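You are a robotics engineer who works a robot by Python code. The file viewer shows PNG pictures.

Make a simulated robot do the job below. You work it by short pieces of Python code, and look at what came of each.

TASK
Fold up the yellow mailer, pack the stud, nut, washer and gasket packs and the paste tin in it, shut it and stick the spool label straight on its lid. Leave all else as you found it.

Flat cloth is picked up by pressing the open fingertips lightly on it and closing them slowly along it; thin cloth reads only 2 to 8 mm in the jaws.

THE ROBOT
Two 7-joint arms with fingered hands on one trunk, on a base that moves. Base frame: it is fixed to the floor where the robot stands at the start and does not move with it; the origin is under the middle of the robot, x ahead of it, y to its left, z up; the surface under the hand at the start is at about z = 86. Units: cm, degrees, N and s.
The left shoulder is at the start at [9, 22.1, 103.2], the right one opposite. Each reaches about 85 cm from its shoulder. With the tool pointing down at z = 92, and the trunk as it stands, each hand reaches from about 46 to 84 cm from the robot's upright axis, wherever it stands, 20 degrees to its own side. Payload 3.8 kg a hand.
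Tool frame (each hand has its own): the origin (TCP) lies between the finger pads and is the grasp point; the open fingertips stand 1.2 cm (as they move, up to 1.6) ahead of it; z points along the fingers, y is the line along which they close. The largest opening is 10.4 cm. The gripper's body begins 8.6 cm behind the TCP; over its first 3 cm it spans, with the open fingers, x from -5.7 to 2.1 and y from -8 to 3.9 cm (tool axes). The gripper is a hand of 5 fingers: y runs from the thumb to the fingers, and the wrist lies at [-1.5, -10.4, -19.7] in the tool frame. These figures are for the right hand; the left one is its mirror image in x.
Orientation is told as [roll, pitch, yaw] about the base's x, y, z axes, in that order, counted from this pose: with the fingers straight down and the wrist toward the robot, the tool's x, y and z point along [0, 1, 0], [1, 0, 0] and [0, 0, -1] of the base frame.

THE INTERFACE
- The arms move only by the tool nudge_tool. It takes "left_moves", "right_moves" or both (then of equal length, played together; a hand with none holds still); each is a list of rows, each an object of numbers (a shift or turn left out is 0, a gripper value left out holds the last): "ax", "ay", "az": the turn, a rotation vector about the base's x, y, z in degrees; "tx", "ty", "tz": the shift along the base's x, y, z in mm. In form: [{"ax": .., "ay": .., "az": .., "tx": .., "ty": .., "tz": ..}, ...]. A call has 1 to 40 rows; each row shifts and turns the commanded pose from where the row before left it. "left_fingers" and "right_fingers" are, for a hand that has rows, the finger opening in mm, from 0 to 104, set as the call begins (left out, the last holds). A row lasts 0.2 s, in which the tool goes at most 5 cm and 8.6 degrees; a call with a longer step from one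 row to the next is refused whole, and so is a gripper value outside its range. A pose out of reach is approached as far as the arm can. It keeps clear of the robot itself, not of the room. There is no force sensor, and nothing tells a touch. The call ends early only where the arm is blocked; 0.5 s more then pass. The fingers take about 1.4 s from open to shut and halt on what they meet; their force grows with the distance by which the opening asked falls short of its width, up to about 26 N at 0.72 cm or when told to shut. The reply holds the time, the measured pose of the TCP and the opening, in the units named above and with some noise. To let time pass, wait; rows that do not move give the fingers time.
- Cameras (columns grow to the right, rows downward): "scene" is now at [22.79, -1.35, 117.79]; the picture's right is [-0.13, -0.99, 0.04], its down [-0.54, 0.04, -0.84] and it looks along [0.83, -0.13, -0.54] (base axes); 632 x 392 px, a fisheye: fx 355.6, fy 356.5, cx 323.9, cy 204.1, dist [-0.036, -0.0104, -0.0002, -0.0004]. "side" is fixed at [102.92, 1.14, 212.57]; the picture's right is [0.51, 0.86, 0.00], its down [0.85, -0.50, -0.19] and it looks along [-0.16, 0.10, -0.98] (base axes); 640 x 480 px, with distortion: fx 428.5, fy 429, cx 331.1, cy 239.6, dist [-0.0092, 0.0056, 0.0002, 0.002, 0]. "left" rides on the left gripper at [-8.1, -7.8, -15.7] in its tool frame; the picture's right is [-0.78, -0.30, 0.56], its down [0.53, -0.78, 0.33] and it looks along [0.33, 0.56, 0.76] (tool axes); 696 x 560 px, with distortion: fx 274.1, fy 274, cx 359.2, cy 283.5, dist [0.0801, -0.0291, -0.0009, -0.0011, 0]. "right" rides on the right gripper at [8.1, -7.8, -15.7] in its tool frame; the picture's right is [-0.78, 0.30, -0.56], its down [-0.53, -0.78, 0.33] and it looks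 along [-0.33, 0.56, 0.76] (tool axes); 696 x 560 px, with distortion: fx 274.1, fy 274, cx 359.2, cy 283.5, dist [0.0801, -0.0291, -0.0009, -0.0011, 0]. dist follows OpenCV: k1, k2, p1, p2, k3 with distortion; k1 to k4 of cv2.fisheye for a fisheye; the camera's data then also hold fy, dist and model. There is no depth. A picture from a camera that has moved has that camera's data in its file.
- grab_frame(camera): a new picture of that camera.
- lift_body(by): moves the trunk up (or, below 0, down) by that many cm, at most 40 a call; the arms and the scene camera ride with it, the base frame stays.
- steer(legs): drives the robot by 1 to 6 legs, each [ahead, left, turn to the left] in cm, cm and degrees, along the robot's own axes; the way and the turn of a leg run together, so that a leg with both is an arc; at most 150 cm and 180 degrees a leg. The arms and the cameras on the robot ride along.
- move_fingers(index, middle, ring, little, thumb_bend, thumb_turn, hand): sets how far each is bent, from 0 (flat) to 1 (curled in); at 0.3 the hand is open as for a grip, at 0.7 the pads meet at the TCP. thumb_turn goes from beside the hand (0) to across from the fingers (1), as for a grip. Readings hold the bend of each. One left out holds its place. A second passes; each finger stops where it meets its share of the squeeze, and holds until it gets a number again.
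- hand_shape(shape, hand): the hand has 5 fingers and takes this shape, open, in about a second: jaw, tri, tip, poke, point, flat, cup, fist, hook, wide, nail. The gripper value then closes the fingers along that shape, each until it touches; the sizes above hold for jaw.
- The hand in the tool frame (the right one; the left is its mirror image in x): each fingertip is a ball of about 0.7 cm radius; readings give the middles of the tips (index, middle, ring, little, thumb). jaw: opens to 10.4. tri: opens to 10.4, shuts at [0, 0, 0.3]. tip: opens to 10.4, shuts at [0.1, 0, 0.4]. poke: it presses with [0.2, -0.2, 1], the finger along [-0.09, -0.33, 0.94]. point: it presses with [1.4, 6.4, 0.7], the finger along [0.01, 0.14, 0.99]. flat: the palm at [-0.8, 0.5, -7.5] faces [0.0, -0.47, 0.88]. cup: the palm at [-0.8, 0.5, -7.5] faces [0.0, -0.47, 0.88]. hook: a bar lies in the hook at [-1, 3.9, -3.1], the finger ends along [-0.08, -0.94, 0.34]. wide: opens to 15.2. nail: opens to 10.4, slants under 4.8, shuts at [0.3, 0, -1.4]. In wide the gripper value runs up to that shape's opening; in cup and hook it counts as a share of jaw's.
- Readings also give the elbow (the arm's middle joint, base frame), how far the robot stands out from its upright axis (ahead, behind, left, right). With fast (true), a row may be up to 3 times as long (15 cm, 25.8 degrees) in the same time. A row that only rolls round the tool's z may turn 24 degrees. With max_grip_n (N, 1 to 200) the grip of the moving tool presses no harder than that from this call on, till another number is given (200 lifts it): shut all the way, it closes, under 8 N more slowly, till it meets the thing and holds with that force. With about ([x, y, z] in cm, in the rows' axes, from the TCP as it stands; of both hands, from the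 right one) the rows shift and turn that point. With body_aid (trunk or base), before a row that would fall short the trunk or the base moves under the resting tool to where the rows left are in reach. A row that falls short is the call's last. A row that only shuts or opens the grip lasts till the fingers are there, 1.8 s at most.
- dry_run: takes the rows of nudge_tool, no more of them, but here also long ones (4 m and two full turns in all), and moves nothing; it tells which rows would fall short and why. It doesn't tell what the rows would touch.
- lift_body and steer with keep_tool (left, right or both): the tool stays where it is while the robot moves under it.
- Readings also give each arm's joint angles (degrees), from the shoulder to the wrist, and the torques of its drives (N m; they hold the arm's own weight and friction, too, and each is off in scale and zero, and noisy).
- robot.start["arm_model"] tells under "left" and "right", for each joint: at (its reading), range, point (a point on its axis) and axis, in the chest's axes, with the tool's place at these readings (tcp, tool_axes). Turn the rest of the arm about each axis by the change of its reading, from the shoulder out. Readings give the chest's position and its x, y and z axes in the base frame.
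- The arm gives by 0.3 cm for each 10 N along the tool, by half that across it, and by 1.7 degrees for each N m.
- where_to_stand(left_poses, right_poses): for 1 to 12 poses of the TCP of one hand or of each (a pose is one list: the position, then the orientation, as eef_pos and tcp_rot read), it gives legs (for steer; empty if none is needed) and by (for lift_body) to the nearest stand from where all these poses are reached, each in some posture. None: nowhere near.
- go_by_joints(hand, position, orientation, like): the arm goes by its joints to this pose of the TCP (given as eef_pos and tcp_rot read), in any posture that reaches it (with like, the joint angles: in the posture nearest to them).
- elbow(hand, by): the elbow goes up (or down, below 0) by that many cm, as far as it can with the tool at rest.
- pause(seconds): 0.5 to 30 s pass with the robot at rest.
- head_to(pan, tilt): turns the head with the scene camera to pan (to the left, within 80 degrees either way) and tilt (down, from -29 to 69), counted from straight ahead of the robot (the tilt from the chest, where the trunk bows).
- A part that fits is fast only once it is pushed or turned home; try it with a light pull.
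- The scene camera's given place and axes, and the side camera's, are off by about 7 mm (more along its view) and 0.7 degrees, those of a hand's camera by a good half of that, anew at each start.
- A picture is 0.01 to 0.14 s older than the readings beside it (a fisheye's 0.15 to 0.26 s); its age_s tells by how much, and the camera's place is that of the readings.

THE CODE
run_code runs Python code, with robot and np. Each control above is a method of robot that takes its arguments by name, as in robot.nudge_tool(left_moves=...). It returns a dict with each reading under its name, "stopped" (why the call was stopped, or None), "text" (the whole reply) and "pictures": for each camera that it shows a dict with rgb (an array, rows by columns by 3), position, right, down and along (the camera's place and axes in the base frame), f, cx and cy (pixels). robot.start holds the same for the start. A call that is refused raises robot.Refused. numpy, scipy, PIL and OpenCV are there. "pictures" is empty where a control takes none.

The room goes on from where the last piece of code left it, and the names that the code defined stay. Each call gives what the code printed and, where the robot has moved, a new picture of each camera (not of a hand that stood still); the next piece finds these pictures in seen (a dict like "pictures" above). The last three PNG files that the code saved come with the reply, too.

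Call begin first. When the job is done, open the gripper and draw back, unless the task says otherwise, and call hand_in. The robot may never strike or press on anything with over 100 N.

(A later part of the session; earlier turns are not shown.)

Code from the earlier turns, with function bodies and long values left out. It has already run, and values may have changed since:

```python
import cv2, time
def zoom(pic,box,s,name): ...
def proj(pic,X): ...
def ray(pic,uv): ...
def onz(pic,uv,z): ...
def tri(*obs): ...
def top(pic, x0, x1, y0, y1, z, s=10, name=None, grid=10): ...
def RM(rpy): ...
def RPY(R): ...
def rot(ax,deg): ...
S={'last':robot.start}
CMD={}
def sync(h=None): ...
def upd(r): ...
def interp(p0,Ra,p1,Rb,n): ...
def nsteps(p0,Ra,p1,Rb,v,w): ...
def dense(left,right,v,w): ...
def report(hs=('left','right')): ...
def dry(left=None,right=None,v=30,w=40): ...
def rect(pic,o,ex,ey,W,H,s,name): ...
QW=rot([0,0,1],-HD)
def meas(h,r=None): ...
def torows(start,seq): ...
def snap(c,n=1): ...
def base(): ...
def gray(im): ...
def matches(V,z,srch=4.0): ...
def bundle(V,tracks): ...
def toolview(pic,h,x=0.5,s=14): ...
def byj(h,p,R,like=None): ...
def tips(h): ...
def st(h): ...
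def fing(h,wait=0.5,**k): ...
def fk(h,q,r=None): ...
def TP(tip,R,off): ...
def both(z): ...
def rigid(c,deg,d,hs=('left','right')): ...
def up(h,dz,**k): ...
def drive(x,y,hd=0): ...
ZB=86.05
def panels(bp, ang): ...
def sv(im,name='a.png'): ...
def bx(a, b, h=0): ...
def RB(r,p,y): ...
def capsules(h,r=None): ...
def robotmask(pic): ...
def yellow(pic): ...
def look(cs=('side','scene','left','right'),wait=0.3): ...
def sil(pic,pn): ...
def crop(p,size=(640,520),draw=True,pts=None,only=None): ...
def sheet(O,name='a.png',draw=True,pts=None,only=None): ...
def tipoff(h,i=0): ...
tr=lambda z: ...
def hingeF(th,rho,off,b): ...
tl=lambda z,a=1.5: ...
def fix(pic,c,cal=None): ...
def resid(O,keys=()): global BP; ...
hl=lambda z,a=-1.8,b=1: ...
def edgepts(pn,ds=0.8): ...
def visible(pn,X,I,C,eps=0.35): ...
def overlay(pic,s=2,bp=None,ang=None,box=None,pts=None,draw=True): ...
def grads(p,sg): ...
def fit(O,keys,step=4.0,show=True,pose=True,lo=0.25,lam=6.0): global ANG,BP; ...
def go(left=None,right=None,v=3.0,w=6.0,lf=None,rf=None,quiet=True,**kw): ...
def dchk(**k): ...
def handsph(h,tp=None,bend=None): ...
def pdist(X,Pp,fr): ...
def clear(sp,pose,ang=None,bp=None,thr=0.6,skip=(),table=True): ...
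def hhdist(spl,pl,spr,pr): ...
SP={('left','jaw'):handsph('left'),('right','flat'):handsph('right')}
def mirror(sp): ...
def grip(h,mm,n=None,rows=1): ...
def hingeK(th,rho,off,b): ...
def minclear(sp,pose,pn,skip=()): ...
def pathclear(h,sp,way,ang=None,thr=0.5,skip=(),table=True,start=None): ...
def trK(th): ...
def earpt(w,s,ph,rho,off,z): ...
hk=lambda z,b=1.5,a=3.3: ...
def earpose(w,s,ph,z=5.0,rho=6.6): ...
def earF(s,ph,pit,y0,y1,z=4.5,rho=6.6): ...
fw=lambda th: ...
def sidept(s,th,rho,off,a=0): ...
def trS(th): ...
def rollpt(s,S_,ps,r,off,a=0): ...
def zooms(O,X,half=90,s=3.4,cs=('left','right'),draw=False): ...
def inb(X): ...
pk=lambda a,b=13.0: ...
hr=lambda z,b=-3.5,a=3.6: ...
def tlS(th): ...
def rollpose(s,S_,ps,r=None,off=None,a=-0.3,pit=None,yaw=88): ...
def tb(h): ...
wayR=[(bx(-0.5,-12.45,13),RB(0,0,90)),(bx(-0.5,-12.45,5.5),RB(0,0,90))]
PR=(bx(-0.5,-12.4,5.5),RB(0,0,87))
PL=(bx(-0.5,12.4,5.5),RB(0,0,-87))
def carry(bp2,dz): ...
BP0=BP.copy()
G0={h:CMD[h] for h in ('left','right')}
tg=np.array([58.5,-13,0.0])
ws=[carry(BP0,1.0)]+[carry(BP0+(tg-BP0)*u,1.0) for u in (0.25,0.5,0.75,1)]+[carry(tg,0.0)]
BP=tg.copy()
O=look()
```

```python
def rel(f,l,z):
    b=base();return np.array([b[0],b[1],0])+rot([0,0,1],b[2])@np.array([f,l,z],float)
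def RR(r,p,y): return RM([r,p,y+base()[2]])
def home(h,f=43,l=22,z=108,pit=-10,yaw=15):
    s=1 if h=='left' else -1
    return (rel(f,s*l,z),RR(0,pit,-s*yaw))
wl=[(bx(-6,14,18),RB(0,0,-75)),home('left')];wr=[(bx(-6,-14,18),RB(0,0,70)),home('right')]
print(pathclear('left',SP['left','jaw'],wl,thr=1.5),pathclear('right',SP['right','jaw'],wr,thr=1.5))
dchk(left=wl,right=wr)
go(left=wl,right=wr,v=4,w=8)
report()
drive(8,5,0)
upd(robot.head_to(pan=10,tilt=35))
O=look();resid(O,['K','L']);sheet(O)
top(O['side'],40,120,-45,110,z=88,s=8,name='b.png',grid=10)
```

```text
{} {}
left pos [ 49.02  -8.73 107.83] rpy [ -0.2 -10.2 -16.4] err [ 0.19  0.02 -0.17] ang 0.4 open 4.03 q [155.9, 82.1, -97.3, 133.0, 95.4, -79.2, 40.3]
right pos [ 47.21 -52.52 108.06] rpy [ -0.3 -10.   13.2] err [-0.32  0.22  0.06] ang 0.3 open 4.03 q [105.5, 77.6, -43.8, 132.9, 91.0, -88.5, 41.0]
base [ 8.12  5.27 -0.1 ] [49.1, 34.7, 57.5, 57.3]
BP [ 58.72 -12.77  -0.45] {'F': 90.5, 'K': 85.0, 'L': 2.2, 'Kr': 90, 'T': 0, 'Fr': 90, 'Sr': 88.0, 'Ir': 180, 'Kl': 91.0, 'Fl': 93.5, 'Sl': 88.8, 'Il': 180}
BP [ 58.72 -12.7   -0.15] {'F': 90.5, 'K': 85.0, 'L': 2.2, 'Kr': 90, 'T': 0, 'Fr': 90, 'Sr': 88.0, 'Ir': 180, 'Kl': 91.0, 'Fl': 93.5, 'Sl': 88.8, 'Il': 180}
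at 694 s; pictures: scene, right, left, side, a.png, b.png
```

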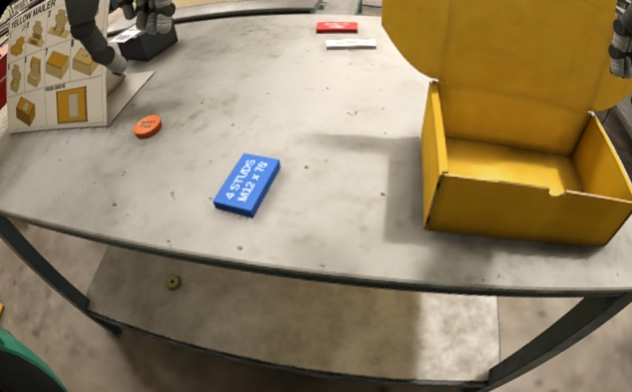

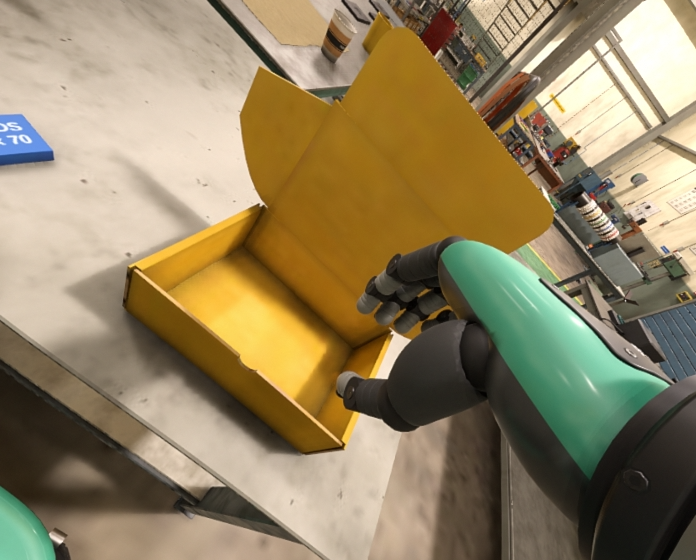

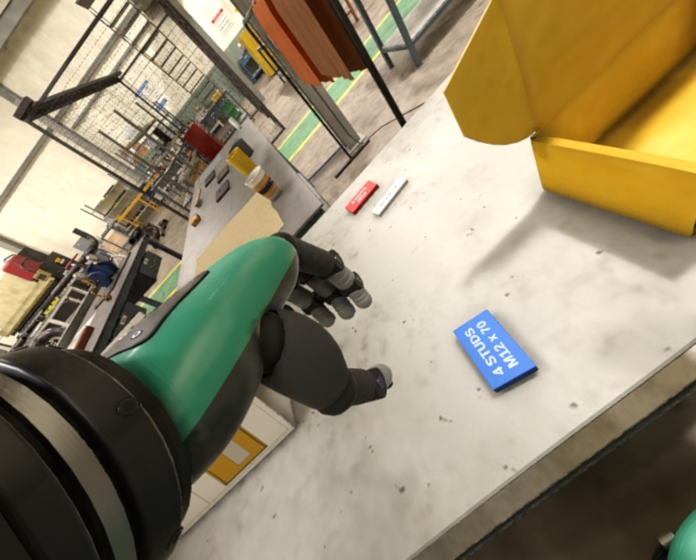

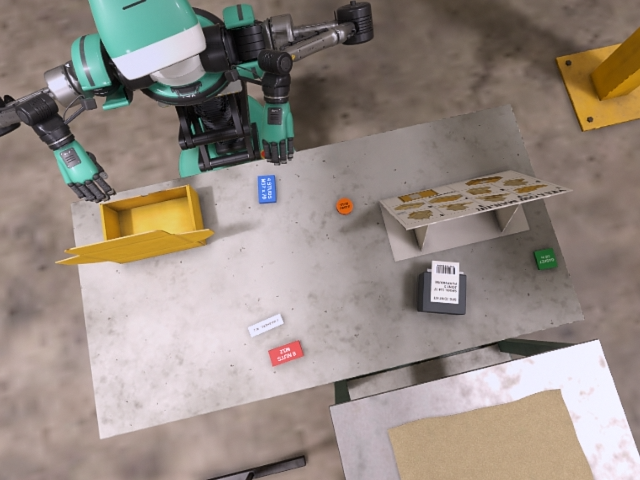

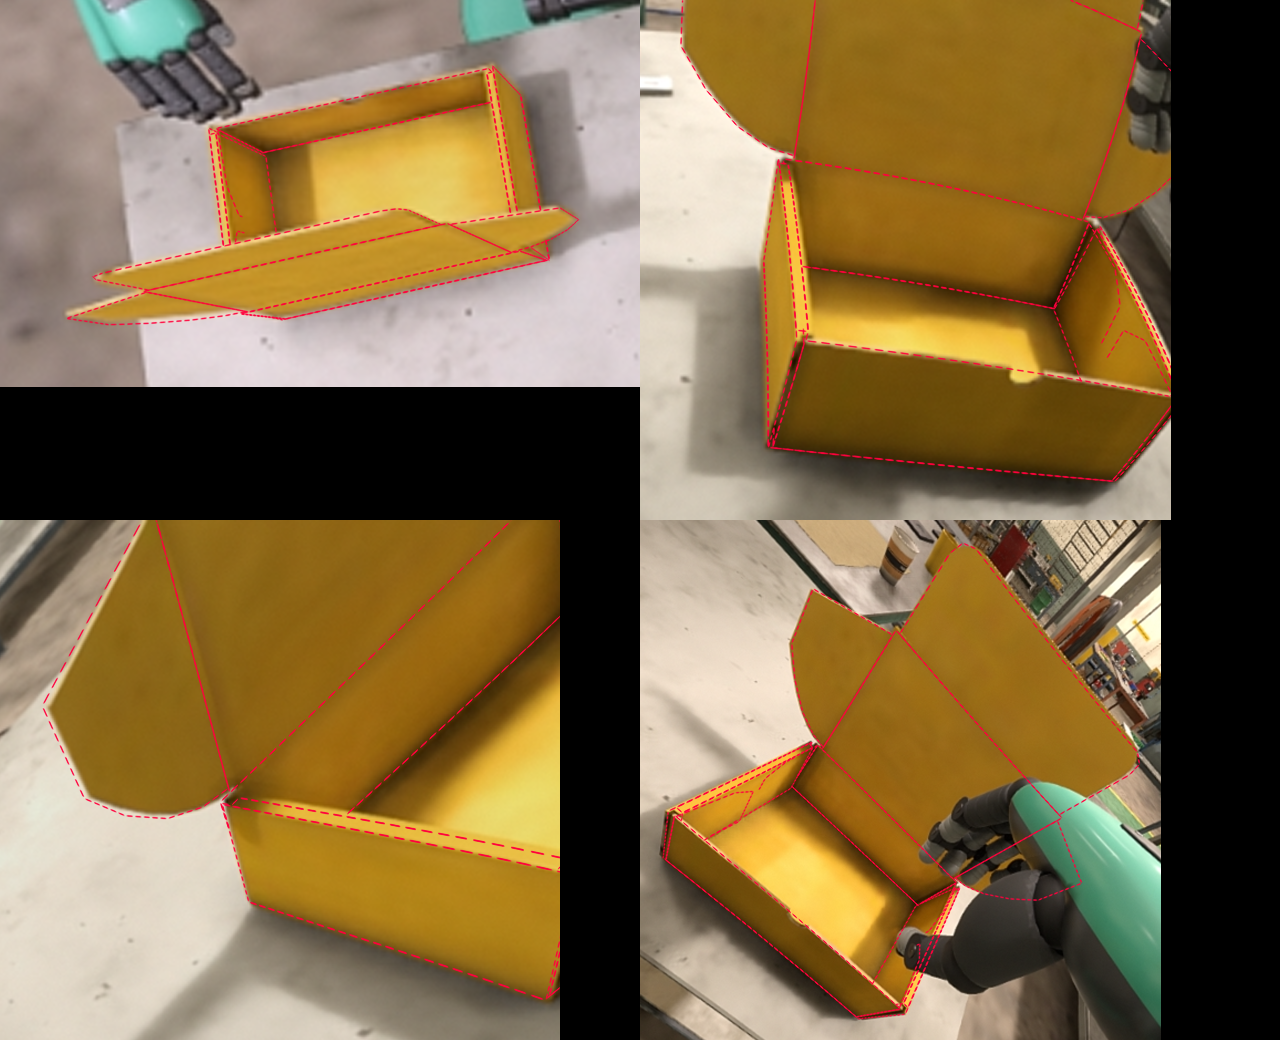

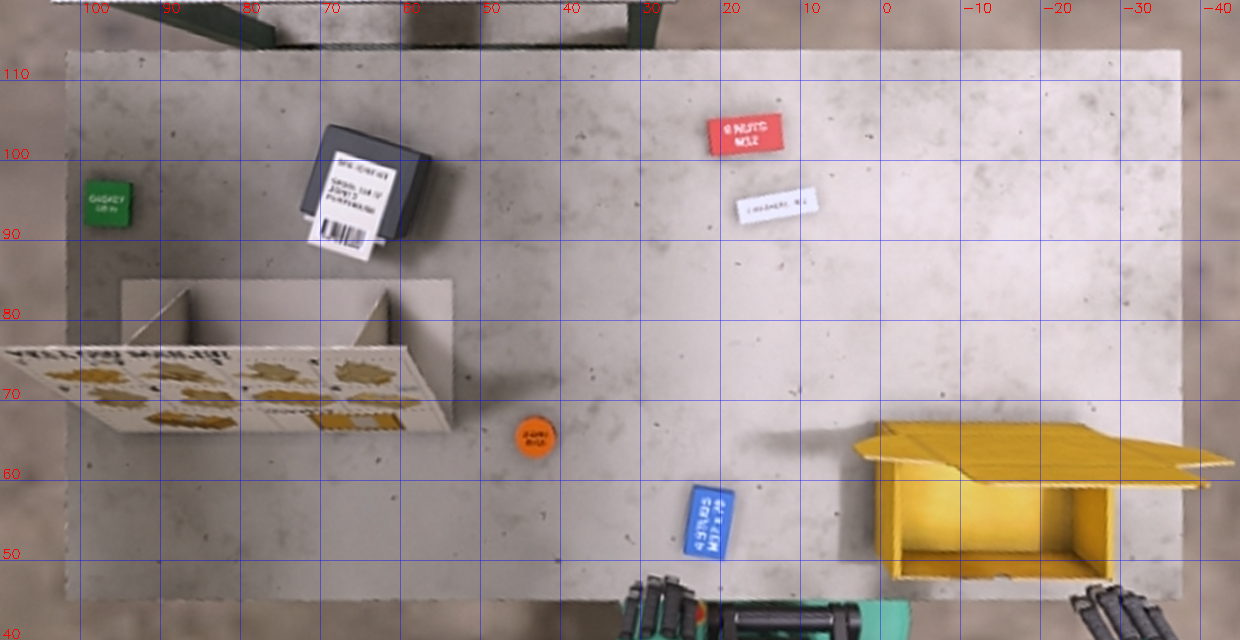

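```python
from scipy.optimize import minimize
ZT=85.95
IT={'stud':[54.4,21.5,-7,8.8,5,1.6],'tin':[65.2,43.1,0,5,5,1.8],'nut':[103.2,17,97,9,4.6,1.4],'wash':[94.3,13,100,10,3.2,1.2],'gask':[94.4,97.5,0,5.8,5.8,1.2]}
def ipts(n,v,z0=None):
    z0=ZT if z0 is None else z0
    x,y,t,l,w,h=v
    if n=='tin':
        a=np.linspace(0,2*np.pi,32,endpoint=False);P=np.c_[np.cos(a),np.sin(a)]*l/2
    else: P=np.array([[-1,-1],[-1,1],[1,1],[1,-1]])*[l/2,w/2]
    P=P@rot([0,0,1],t)[:2,:2].T+[x,y]
    return np.vstack([np.c_[P,np.full(len(P),z0)],np.c_[P,np.full(len(P),z0+h)]])
def imask(n,rgb):
    f=rgb.astype(np.float32)+8;r,g,b=f[...,0],f[...,1],f[...,2];s=r+g+b
    if n=='stud': m=((b-r)/s-0.06)/0.08
    elif n=='nut': m=((r-g)/s-0.06)/0.10*(np.abs(g-b)/s<0.10)
    elif n=='tin': m=((r-g)/s-0.05)/0.12*((r-b)/s>0.15)
    elif n=='gask': m=((g-r)/s-0.03)/0.09
    return np.clip(m,0,1)
def isil(p,X,box,ss=4):
    u=proj(p,X);im=np.zeros(((box[3]-box[1])*ss,(box[2]-box[0])*ss),np.uint8)
    q=((u-box[:2]+0.5)*ss-0.5);hl=cv2.convexHull(np.round(q*16).astype(np.int32))
    cv2.fillConvexPoly(im,hl,255,cv2.LINE_AA,4)
    return cv2.resize(im,None,fx=1/ss,fy=1/ss,interpolation=cv2.INTER_AREA)/255.
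def iroi(p,X,m=12):
    u=proj(p,X);H,W=p['rgb'].shape[:2]
    if u.min()<0 or u[:,0].max()>W or u[:,1].max()>H: return None
    return np.array([max(0,int(u[:,0].min())-m),max(0,int(u[:,1].min())-m),min(W,int(u[:,0].max())+m),min(H,int(u[:,1].max())+m)])
def ifit(n,O,cs=None,free=(0,1,2,3,4,5),z0=None,m=12):
    v0=np.array(IT[n],float);D=[]
    for c,p in O.items():
        if cs and c not in cs: continue
        b=iroi(p,ipts(n,v0,z0),m)
        if b is None: continue
        M=imask(n,p['rgb'][b[1]:b[3],b[0]:b[2]])
        k,lab,stt,_=cv2.connectedComponentsWithStats((M>0.5).astype(np.uint8))
        if k<2: continue
        j=1+np.argmax(stt[1:,4]);hl=cv2.convexHull(np.argwhere(lab==j)[:,::-1].astype(np.int32));F=np.zeros(M.shape,np.uint8);cv2.fillConvexPoly(F,hl,1)
        M=np.maximum(M*cv2.dilate(F,np.ones((3,3))),cv2.erode(F,np.ones((3,3))))
        D.append((p,b,M))
    fr=[i for i in free if not(n=='tin' and i in(2,4))];sc=np.array([1,1,8,1,1,1.])[fr]
    def f(z):
        v=v0.copy();v[fr]+=z*sc
        return sum(((isil(p,ipts(n,v,z0),b)-M)**2).sum()/np.sqrt(M.sum()+1) for p,b,M in D)
    z=np.zeros(len(fr))
    for s_ in (0.6,0.2):
        z=minimize(f,z,method='Nelder-Mead',options=dict(initial_simplex=np.vstack([z,z+np.eye(len(z))*s_]),xatol=0.01,fatol=1e-3)).x
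    v0[fr]+=z*sc;IT[n]=v0.round(2).tolist();print(n,IT[n],'loss',round(f(z),2),len(D))
def ishow(n,O,z0=None,size=300,m=14,draw=True):
    ims=[]
    for c,p in O.items():
        X=ipts(n,IT[n],z0);u=proj(p,X);cx,cy=u.mean(0);hf=max(np.ptp(u[:,0]),np.ptp(u[:,1]))/2+m;H,W=p['rgb'].shape[:2]
        if not(0<cx<W and 0<cy<H): ims.append(np.zeros((size,size,3),np.uint8));continue
        s=size/(2*hf);A=np.array([[s,0,-(cx-hf)*s],[0,s,-(cy-hf)*s]]);im=cv2.warpAffine(p['rgb'],A,(size,size),flags=cv2.INTER_CUBIC)
        q=u*s+A[:,2];k=len(q)//2
        if draw:
            for part in(q[:k],q[k:]): cv2.polylines(im,[np.round(part*8).astype(np.int32)],True,(255,0,255),1,cv2.LINE_AA,3)
        ims.append(im)
    return np.hstack(ims)
ifit('stud',O);ifit('tin',O,cs=('side','scene'));ifit('nut',O,cs=('side','scene','left'),m=8);ifit('gask',O,cs=('side',),free=(0,1,2,3,4))
sv(np.vstack([ishow(n,O) for n in('stud','tin','nut','wash')]),'a.png')
```

```text
stud [54.1, 21.3, -8.51, 8.35, 5.17, 1.4] loss 17.72 3
tin [64.9, 43.33, 0.0, 5.11, 5.0, 1.02] loss 7.89 2
nut [103.24, 16.91, 95.35, 9.14, 4.7, 0.86] loss 7.22 3
gask [94.55, 97.26, -2.77, 5.71, 5.41, 1.2] loss 1.68 1
at 694 s; pictures: a.png
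```

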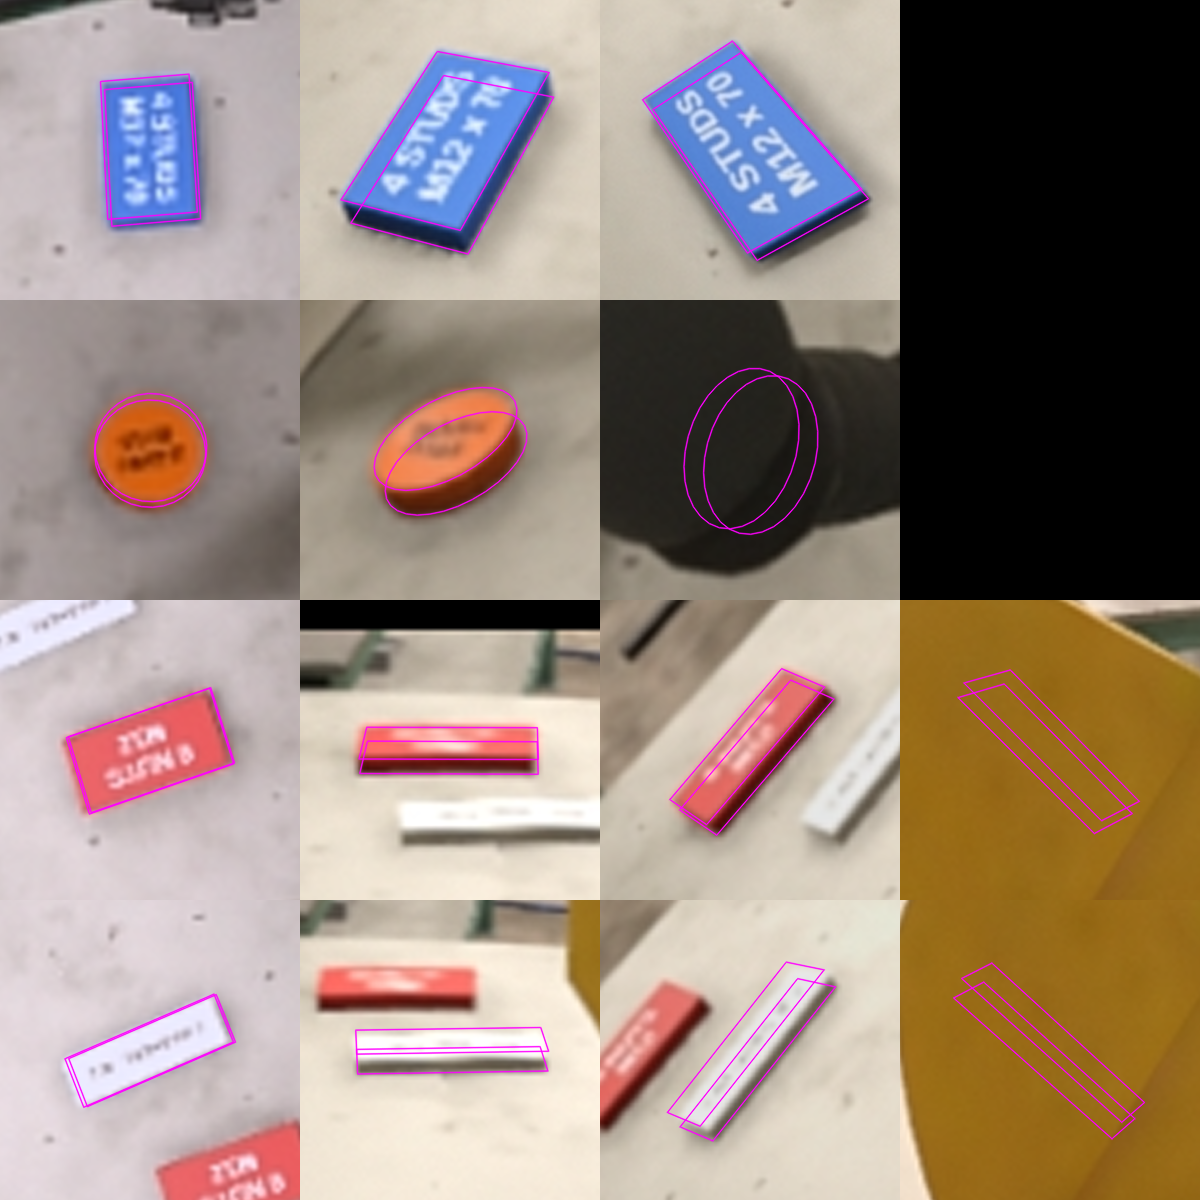

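```python
def igrasp(n,h,yaw,dz,pit=0,dx=0.3):
    v=IT[n];R=RM([0,pit,yaw]);s=1 if h=='left' else -1
    return (np.array([v[0],v[1],ZT+dz])-R[:,0]*s*dx,R)
yw=IT['stud'][2]-90
way=[igrasp('stud','left',yw+30,14),igrasp('stud','left',yw,6)]
print(dry(left=way+[igrasp('stud','left',yw,1.4),igrasp('stud','left',yw,14),(bx(0.5,6,16),RB(0,0,-90)),(bx(0.5,-6,16),RB(0,0,-90)),(bx(0.5,-6,1.5),RB(0,0,-90))]))
go(left=way,v=4,w=8,lf=72,max_grip_n=200)
O=look(('side','scene','left'));print(IT['stud']);ifit('stud',O,cs=('left','scene'),free=(0,1,2))
sv(ishow('stud',O,size=400,m=40),'a.png');print(tips('left').round(2));report()
```

```text
every row is in reach
left fingertips at the last pose, as now bent (base frame): [[49.2, -38.3, 87.2], [50.8, -38.8, 87.2], [52.3, -39.4, 87.6], [53.7, -40.1, 88.8], [51.5, -33.1, 87.3]]
[54.1, 21.3, -8.51, 8.35, 5.17, 1.4]
stud [54.06, 21.37, -8.6, 8.35, 5.17, 1.4] loss 11.45 2
[[52.43 16.84 91.75]
 [54.12 16.57 91.88]
 [55.76 16.3  92.22]
 [57.25 16.12 93.55]
 [54.3  25.37 91.95]]
left pos [53.68 20.97 92.15] rpy [  0.    0.  -98.5] err [-0.13 -0.37  0.2 ] ang 0.0 open 7.31 q [122.5, 64.2, -98.5, 109.4, 129.8, -72.5, -57.2]
right pos [ 50.92 -16.5  107.99] rpy [-0.3 -9.8 15. ] err [-0.03 -0.1  -0.1 ] ang 0.2 open 4.03 q [105.2, 77.4, -43.6, 132.8, 90.9, -88.6, 40.9]
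at 698 s; pictures: scene, left, side, a.png
```

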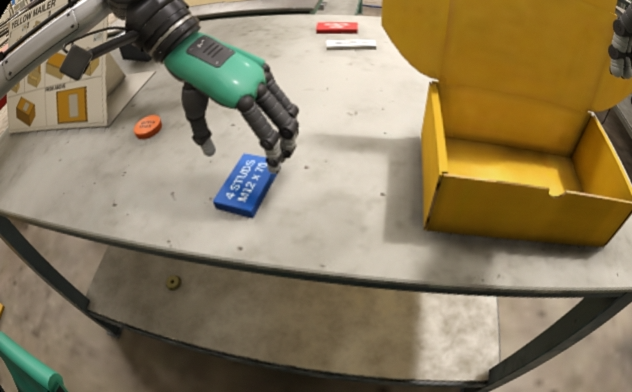

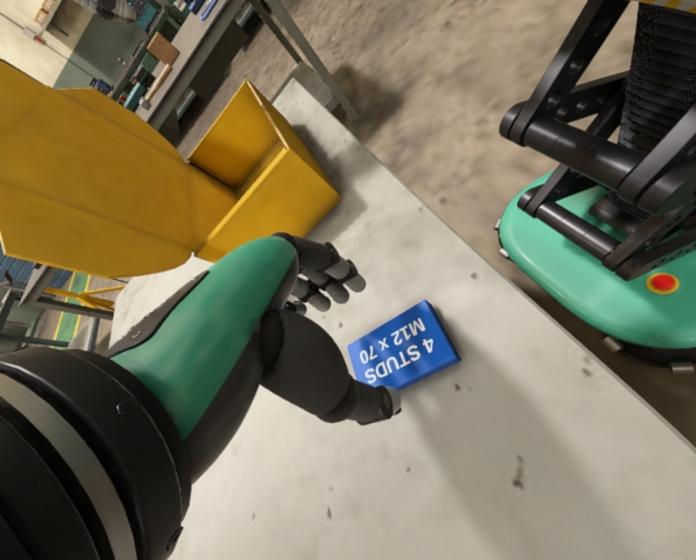

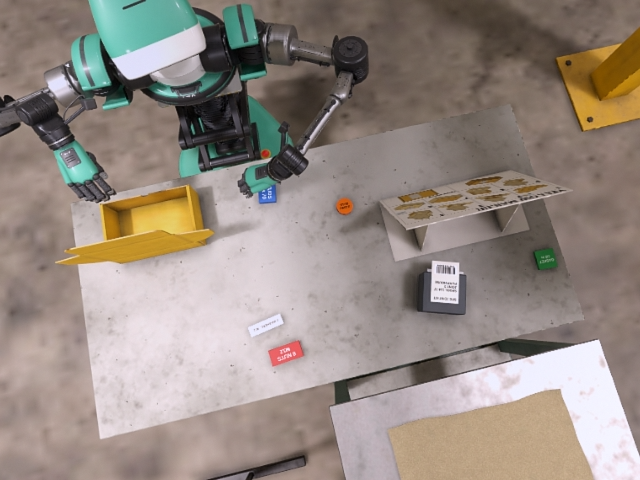

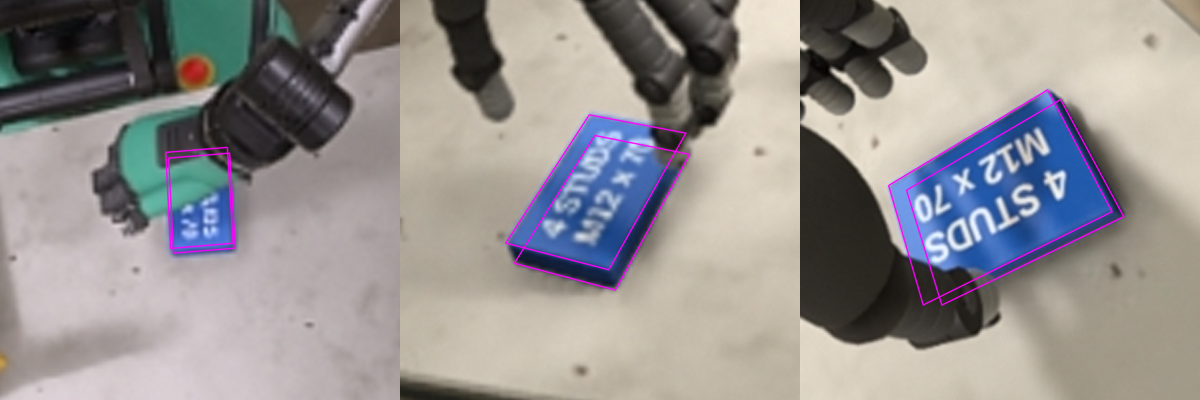

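```python
def mavg(h,n=3):
    ps=[]
    for i in range(n):
        upd(robot.pause(seconds=0.5));ps.append(meas(h)[0])
    return np.mean(ps,0)
def fine(h,pose,v=1.5,n=1,**kw):
    go(**{h:pose},v=v,**kw)
    for i in range(n):
        e=mavg(h,2)-pose[0]
        if np.linalg.norm(e)>0.1: go(**{h:(CMD[h][0]-np.clip(e,-0.6,0.6),pose[1])},v=v)
    e=mavg(h,2)-pose[0];print('fine err',e.round(2));return CMD[h][0]-pose[0]
P=igrasp('stud','left',yw,2.6);d=fine('left',P)
go(left=(CMD['left'][0]-[0,0,1.25],P[1]),v=0.6)
print(mavg('left',2)-[0,0,ZT]);report(['left'])
grip('left',56,rows=2);grip('left',30,rows=4)
go(left=(CMD['left'][0]+[0,0,3],P[1]),v=0.8)
O=look(('side','scene','left'));sv(ishow('stud',O,size=400,m=40,draw=False),'a.png');report(['left'])
```

```text
fine err [0.02 0.06 0.05]
[53.85 21.61  1.32]
left pos [53.85 21.61 87.27] rpy [  0.   -0.1 -98.5] err [-0.08 -0.05  0.03] ang 0.1 open 7.31 q [119.3, 65.2, -102.4, 110.3, 127.3, -67.8, -61.0]
left open 5.61 [0.48, 0.49, 0.48, 0.49, 0.49, 1.0] [[-0.59, 3.48, 0.41], [1.12, 3.54, 0.42], [2.62, 3.65, 0.09], [4.24, 3.6, -1.22], [0.03, -3.59, 0.31]]
left open 4.21 [0.51, 0.52, 0.52, 0.57, 0.55, 1.0] [[-0.56, 3.1, 0.42], [1.08, 3.13, 0.41], [2.77, 3.1, 0.02], [4.23, 2.71, -1.16], [-0.04, -2.97, 0.34]]
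left pos [53.78 21.4  90.27] rpy [  0.   -0.1 -98.5] err [-0.15 -0.26  0.03] ang 0.1 open 4.19 q [121.2, 64.9, -99.8, 109.6, 128.9, -71.1, -58.9]
at 708 s; pictures: scene, left, side, a.png
```

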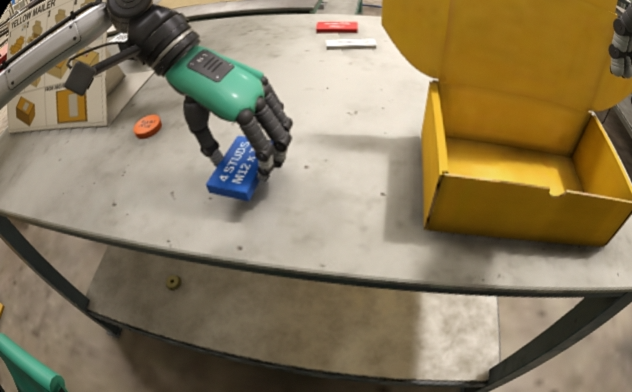

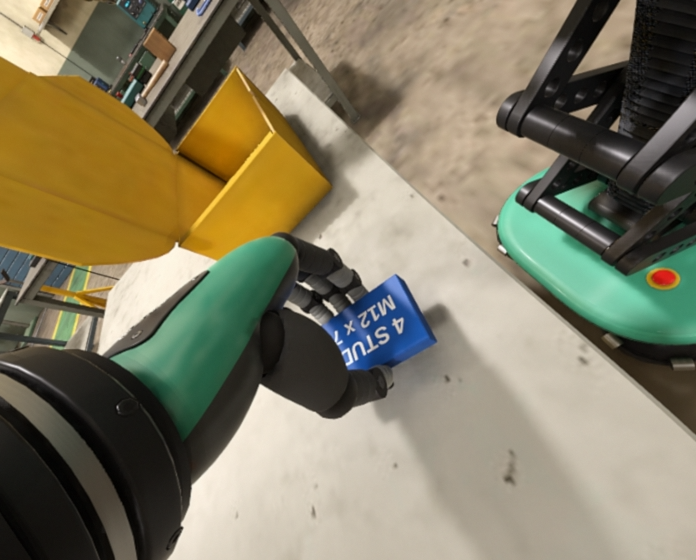

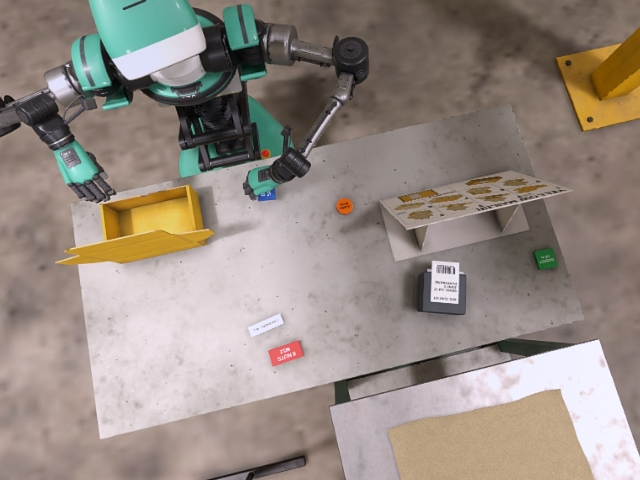

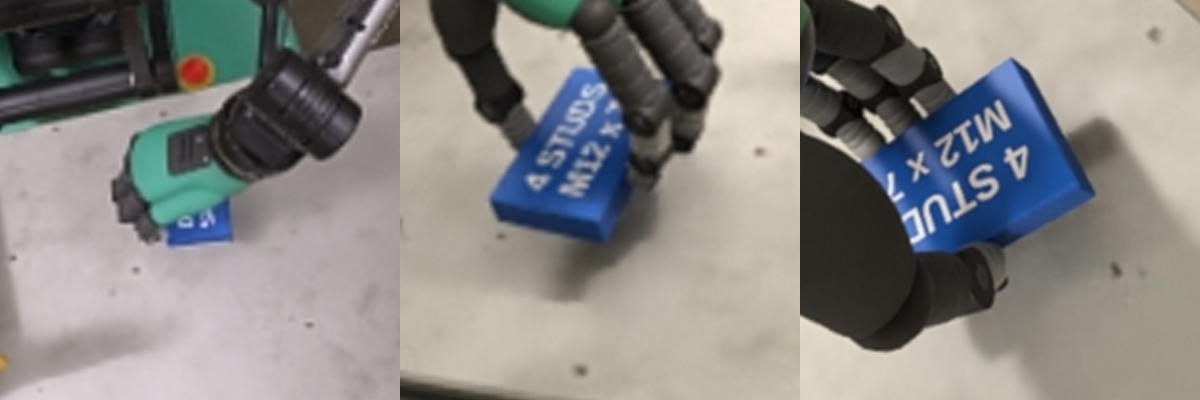

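```python
spl=handsph('left')
for b in (6.5,6,-5,-5.5,-6):
    print(b,clear(spl,(bx(0.5,b,1.5),RB(0,0,-90)),thr=1.5,skip=('base',),table=False))
way=[(CMD['left'][0]+[0,0,11],CMD['left'][1]),(bx(-0.5,6,15),RB(0,0,-90)),(bx(0.5,6,8),RB(0,0,-90))]
print(pathclear('left',spl,way,thr=1.5))
dchk(left=way)
print(hhdist(spl,way[1],handsph('right'),meas('right')))
go(left=way,v=2.5,w=5)
O=look();sv(zooms(O,meas('left')[0],half=90,s=3,cs=('scene','left')),'a.png');sv(zooms(O,meas('left')[0],half=90,s=3,cs=('right','side')),'b.png');report(['left'])
```

```text
6.5 {'Fl:thumb': 1.3, 'Il:thumb': 1.4}
6 {}
-5 {}
-5.5 {}
-6 {}
{}
4.8
left pos [59.07 -6.81 93.95] rpy [  0.1   0.1 -90.5] err [-0.2  -0.03 -0.1 ] ang 0.2 open 4.1 q [124.5, 15.1, -100.2, 81.9, 127.6, -55.2, -31.8]
at 713 s; pictures: scene, left, side, a.png, b.png
```

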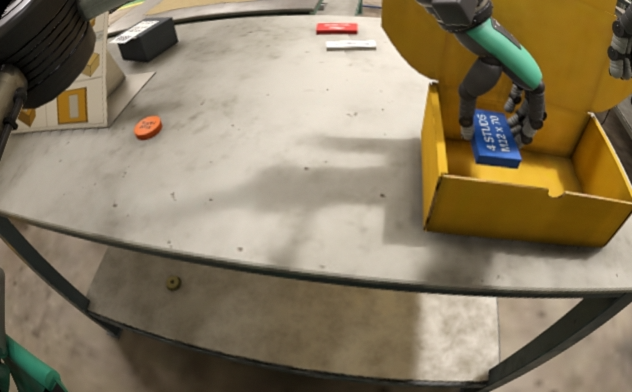

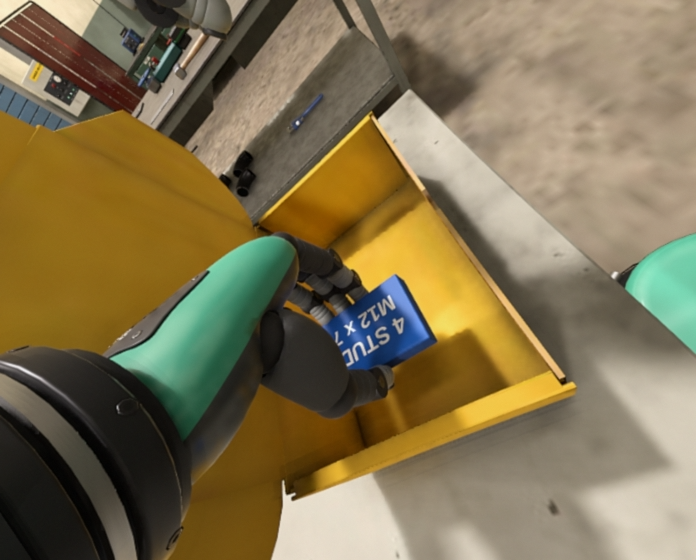

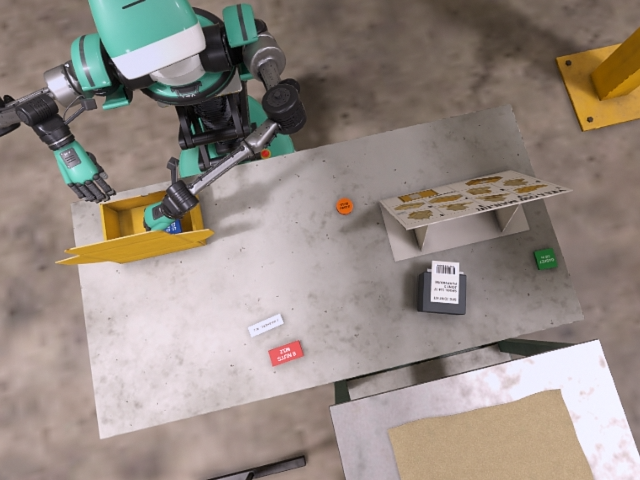

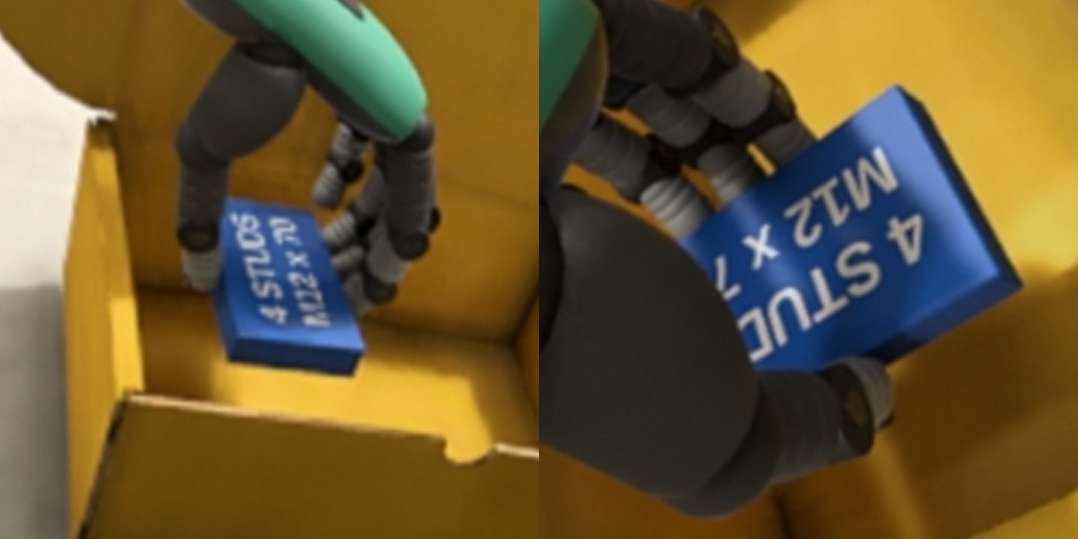

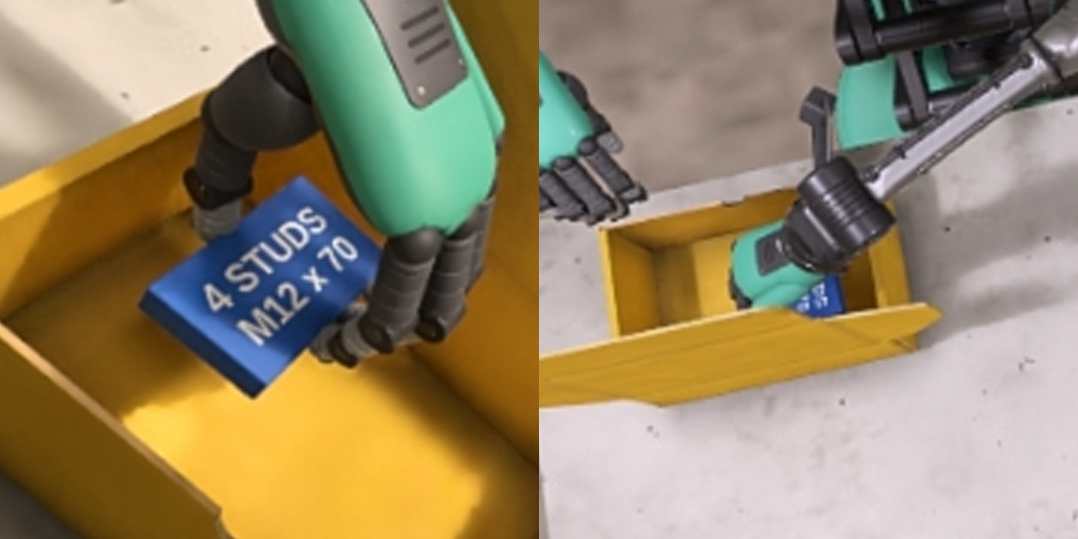

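```python
go(left=(bx(1.3,6.4,1.5),RB(0,0,-90)),v=1.2)
print(inb(mavg('left',1)))
grip('left',50,rows=2);grip('left',62,rows=2)
go(left=[(bx(1.0,6.2,8),RB(0,0,-90)),(bx(-1,7,16),RB(0,0,-88))],v=2)
O=look();fit(O,['K','L'],show=False)
IT['stud'][:3]=[*bx(1.6,6.4)[:2],0];ifit('stud',O,cs=('left','right'),free=(0,1,2),z0=ZB+0.1);print(inb([*IT['stud'][:2],ZB]))
sheet(O)
```

```text
[1.09 6.28 1.47]
left open 5.19 [0.5, 0.5, 0.5, 0.51, 0.5, 1.0] [[-0.61, 3.31, 0.43], [1.1, 3.21, 0.39], [2.8, 3.31, -0.05], [4.2, 3.51, -1.21], [-0.01, -3.4, 0.32]]
left open 6.21 [0.46, 0.46, 0.46, 0.47, 0.46, 0.99] [[-0.59, 3.86, 0.44], [1.18, 3.79, 0.42], [2.77, 3.93, -0.02], [4.2, 3.97, -1.24], [-0.05, -3.85, 0.24]]
BP [ 58.69 -12.77  -0.45] {'F': 90.5, 'K': 85.0, 'L': 2.2, 'Kr': 90, 'T': 0, 'Fr': 90, 'Sr': 88.0, 'Ir': 180, 'Kl': 91.0, 'Fl': 93.5, 'Sl': 88.8, 'Il': 180}
stud [60.33, -6.69, 1.04, 8.35, 5.17, 1.4] loss 14.65 2
[1.59 6.1  0.  ]
at 720 s; pictures: scene, left, side, a.png
```

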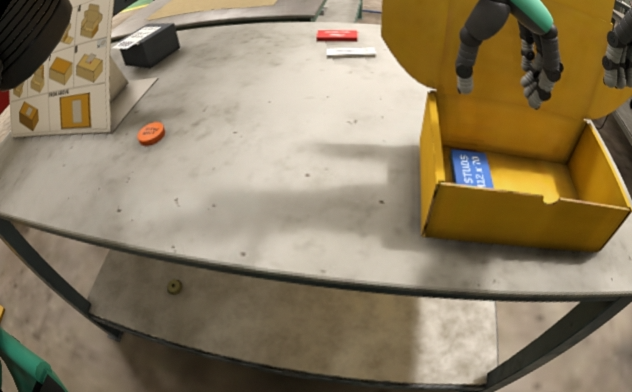

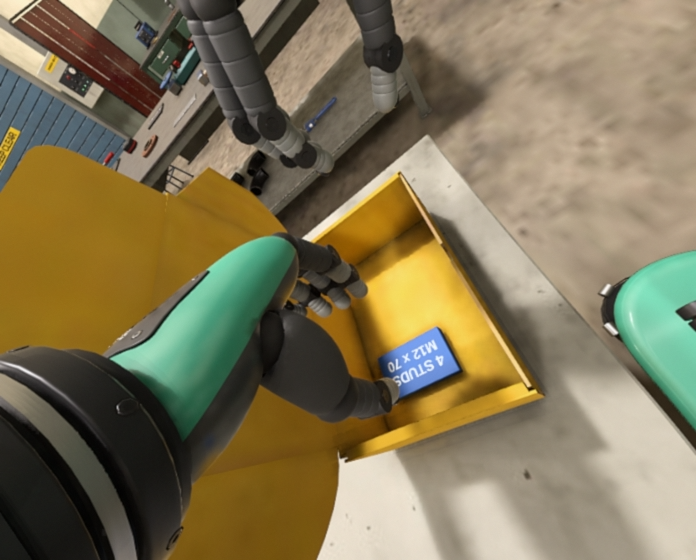

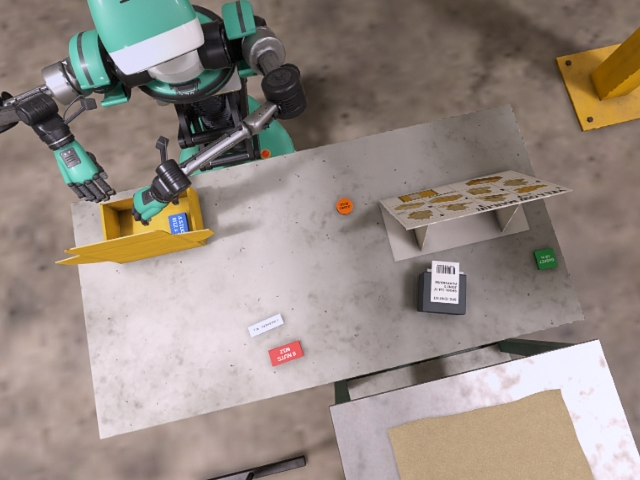

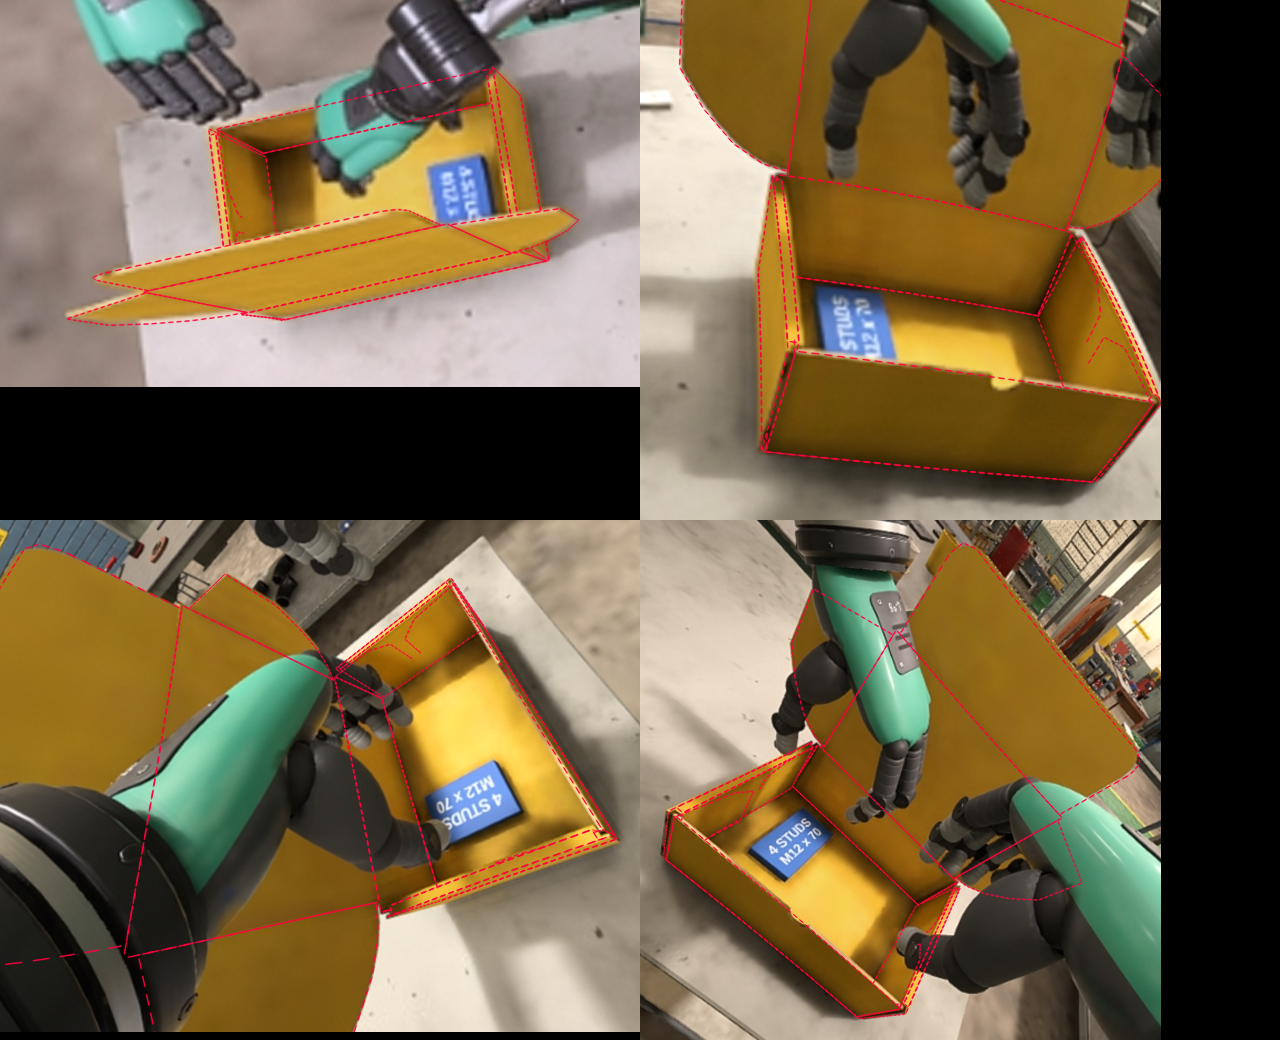

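```python
way=[(bx(-5,14,20),RB(0,0,-70)),home('left')]
print(pathclear('left',handsph('left'),way,thr=1.5));dchk(left=way);go(left=way,v=4,w=8)
O=look(('side',))
top(O['side'],-60,200,-120,220,z=0,s=3.6,name='a.png',grid=20)
QB=QW.T
def toB(P):
    from scipy.spatial.transform import Rotation as Rt
    return P
print({k:v for k,v in S['last'].items() if k not in('pictures','text')})
```

```text
{}
{'stopped': None, 't': 723.1, 'left_eef_pos': [56.86, 10.51, 108.02], 'left_tcp_rot': [0.1, -9.9, -32.7], 'left_opening': 6.2, 'left_shape': 'jaw', 'left_bend': [0.46, 0.46, 0.46, 0.46, 0.46, 0.99], 'left_fingertips': [[-0.59, 3.86, 0.44], [1.18, 3.79, 0.42], [2.77, 3.93, -0.02], [4.2, 3.97, -1.24], [-0.05, -3.85, 0.24]], 'left_joint angles': [148.9, 82.6, -91.7, 133.7, 94.5, -79.3, 39.8], 'left_joint torques': [5.79, -6.51, 5.74, -4.03, -0.6, 0.71, -0.06], 'left_elbow': [37.39, 46.9, 110.18], 'right_eef_pos': [43.59, -31.04, 108.01], 'right_tcp_rot': [-0.3, -9.8, -2.5], 'right_opening': 4.03, 'right_shape': 'jaw', 'right_bend': [0.54, 0.54, 0.54, 0.54, 0.55, 1.0], 'right_fingertips': [[0.55, 2.84, 0.41], [-1.08, 2.72, 0.36], [-2.73, 2.85, 0.0], [-4.12, 2.99, -1.26], [-0.02, -2.88, 0.26]], 'right_joint angles': [102.7, 78.1, -43.4, 133.6, 90.0, -87.3, 40.9], 'right_joint torques': [8.2, -0.3, 7.79, -3.76, -0.43, 0.78, 0.02], 'right_elbow': [9.78, -50.31, 107.4], 'trunk travel left (down, up)': [-14.3, 31.3], 'robot x, y, heading': [9.32, 2.54, -17.6], 'stands out': [49.3, 34.7, 57.4, 57.5], 'chest position': [13.49, 1.11, 106.52], 'chest axes': [[0.9226, -0.2925, -0.2515], [0.3022, 0.9532, 0.0], [0.2398, -0.076, 0.9679]], 'head pan, tilt': [10.1, 35.0]}
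at 723 s; pictures: scene, left, side, a.png
```

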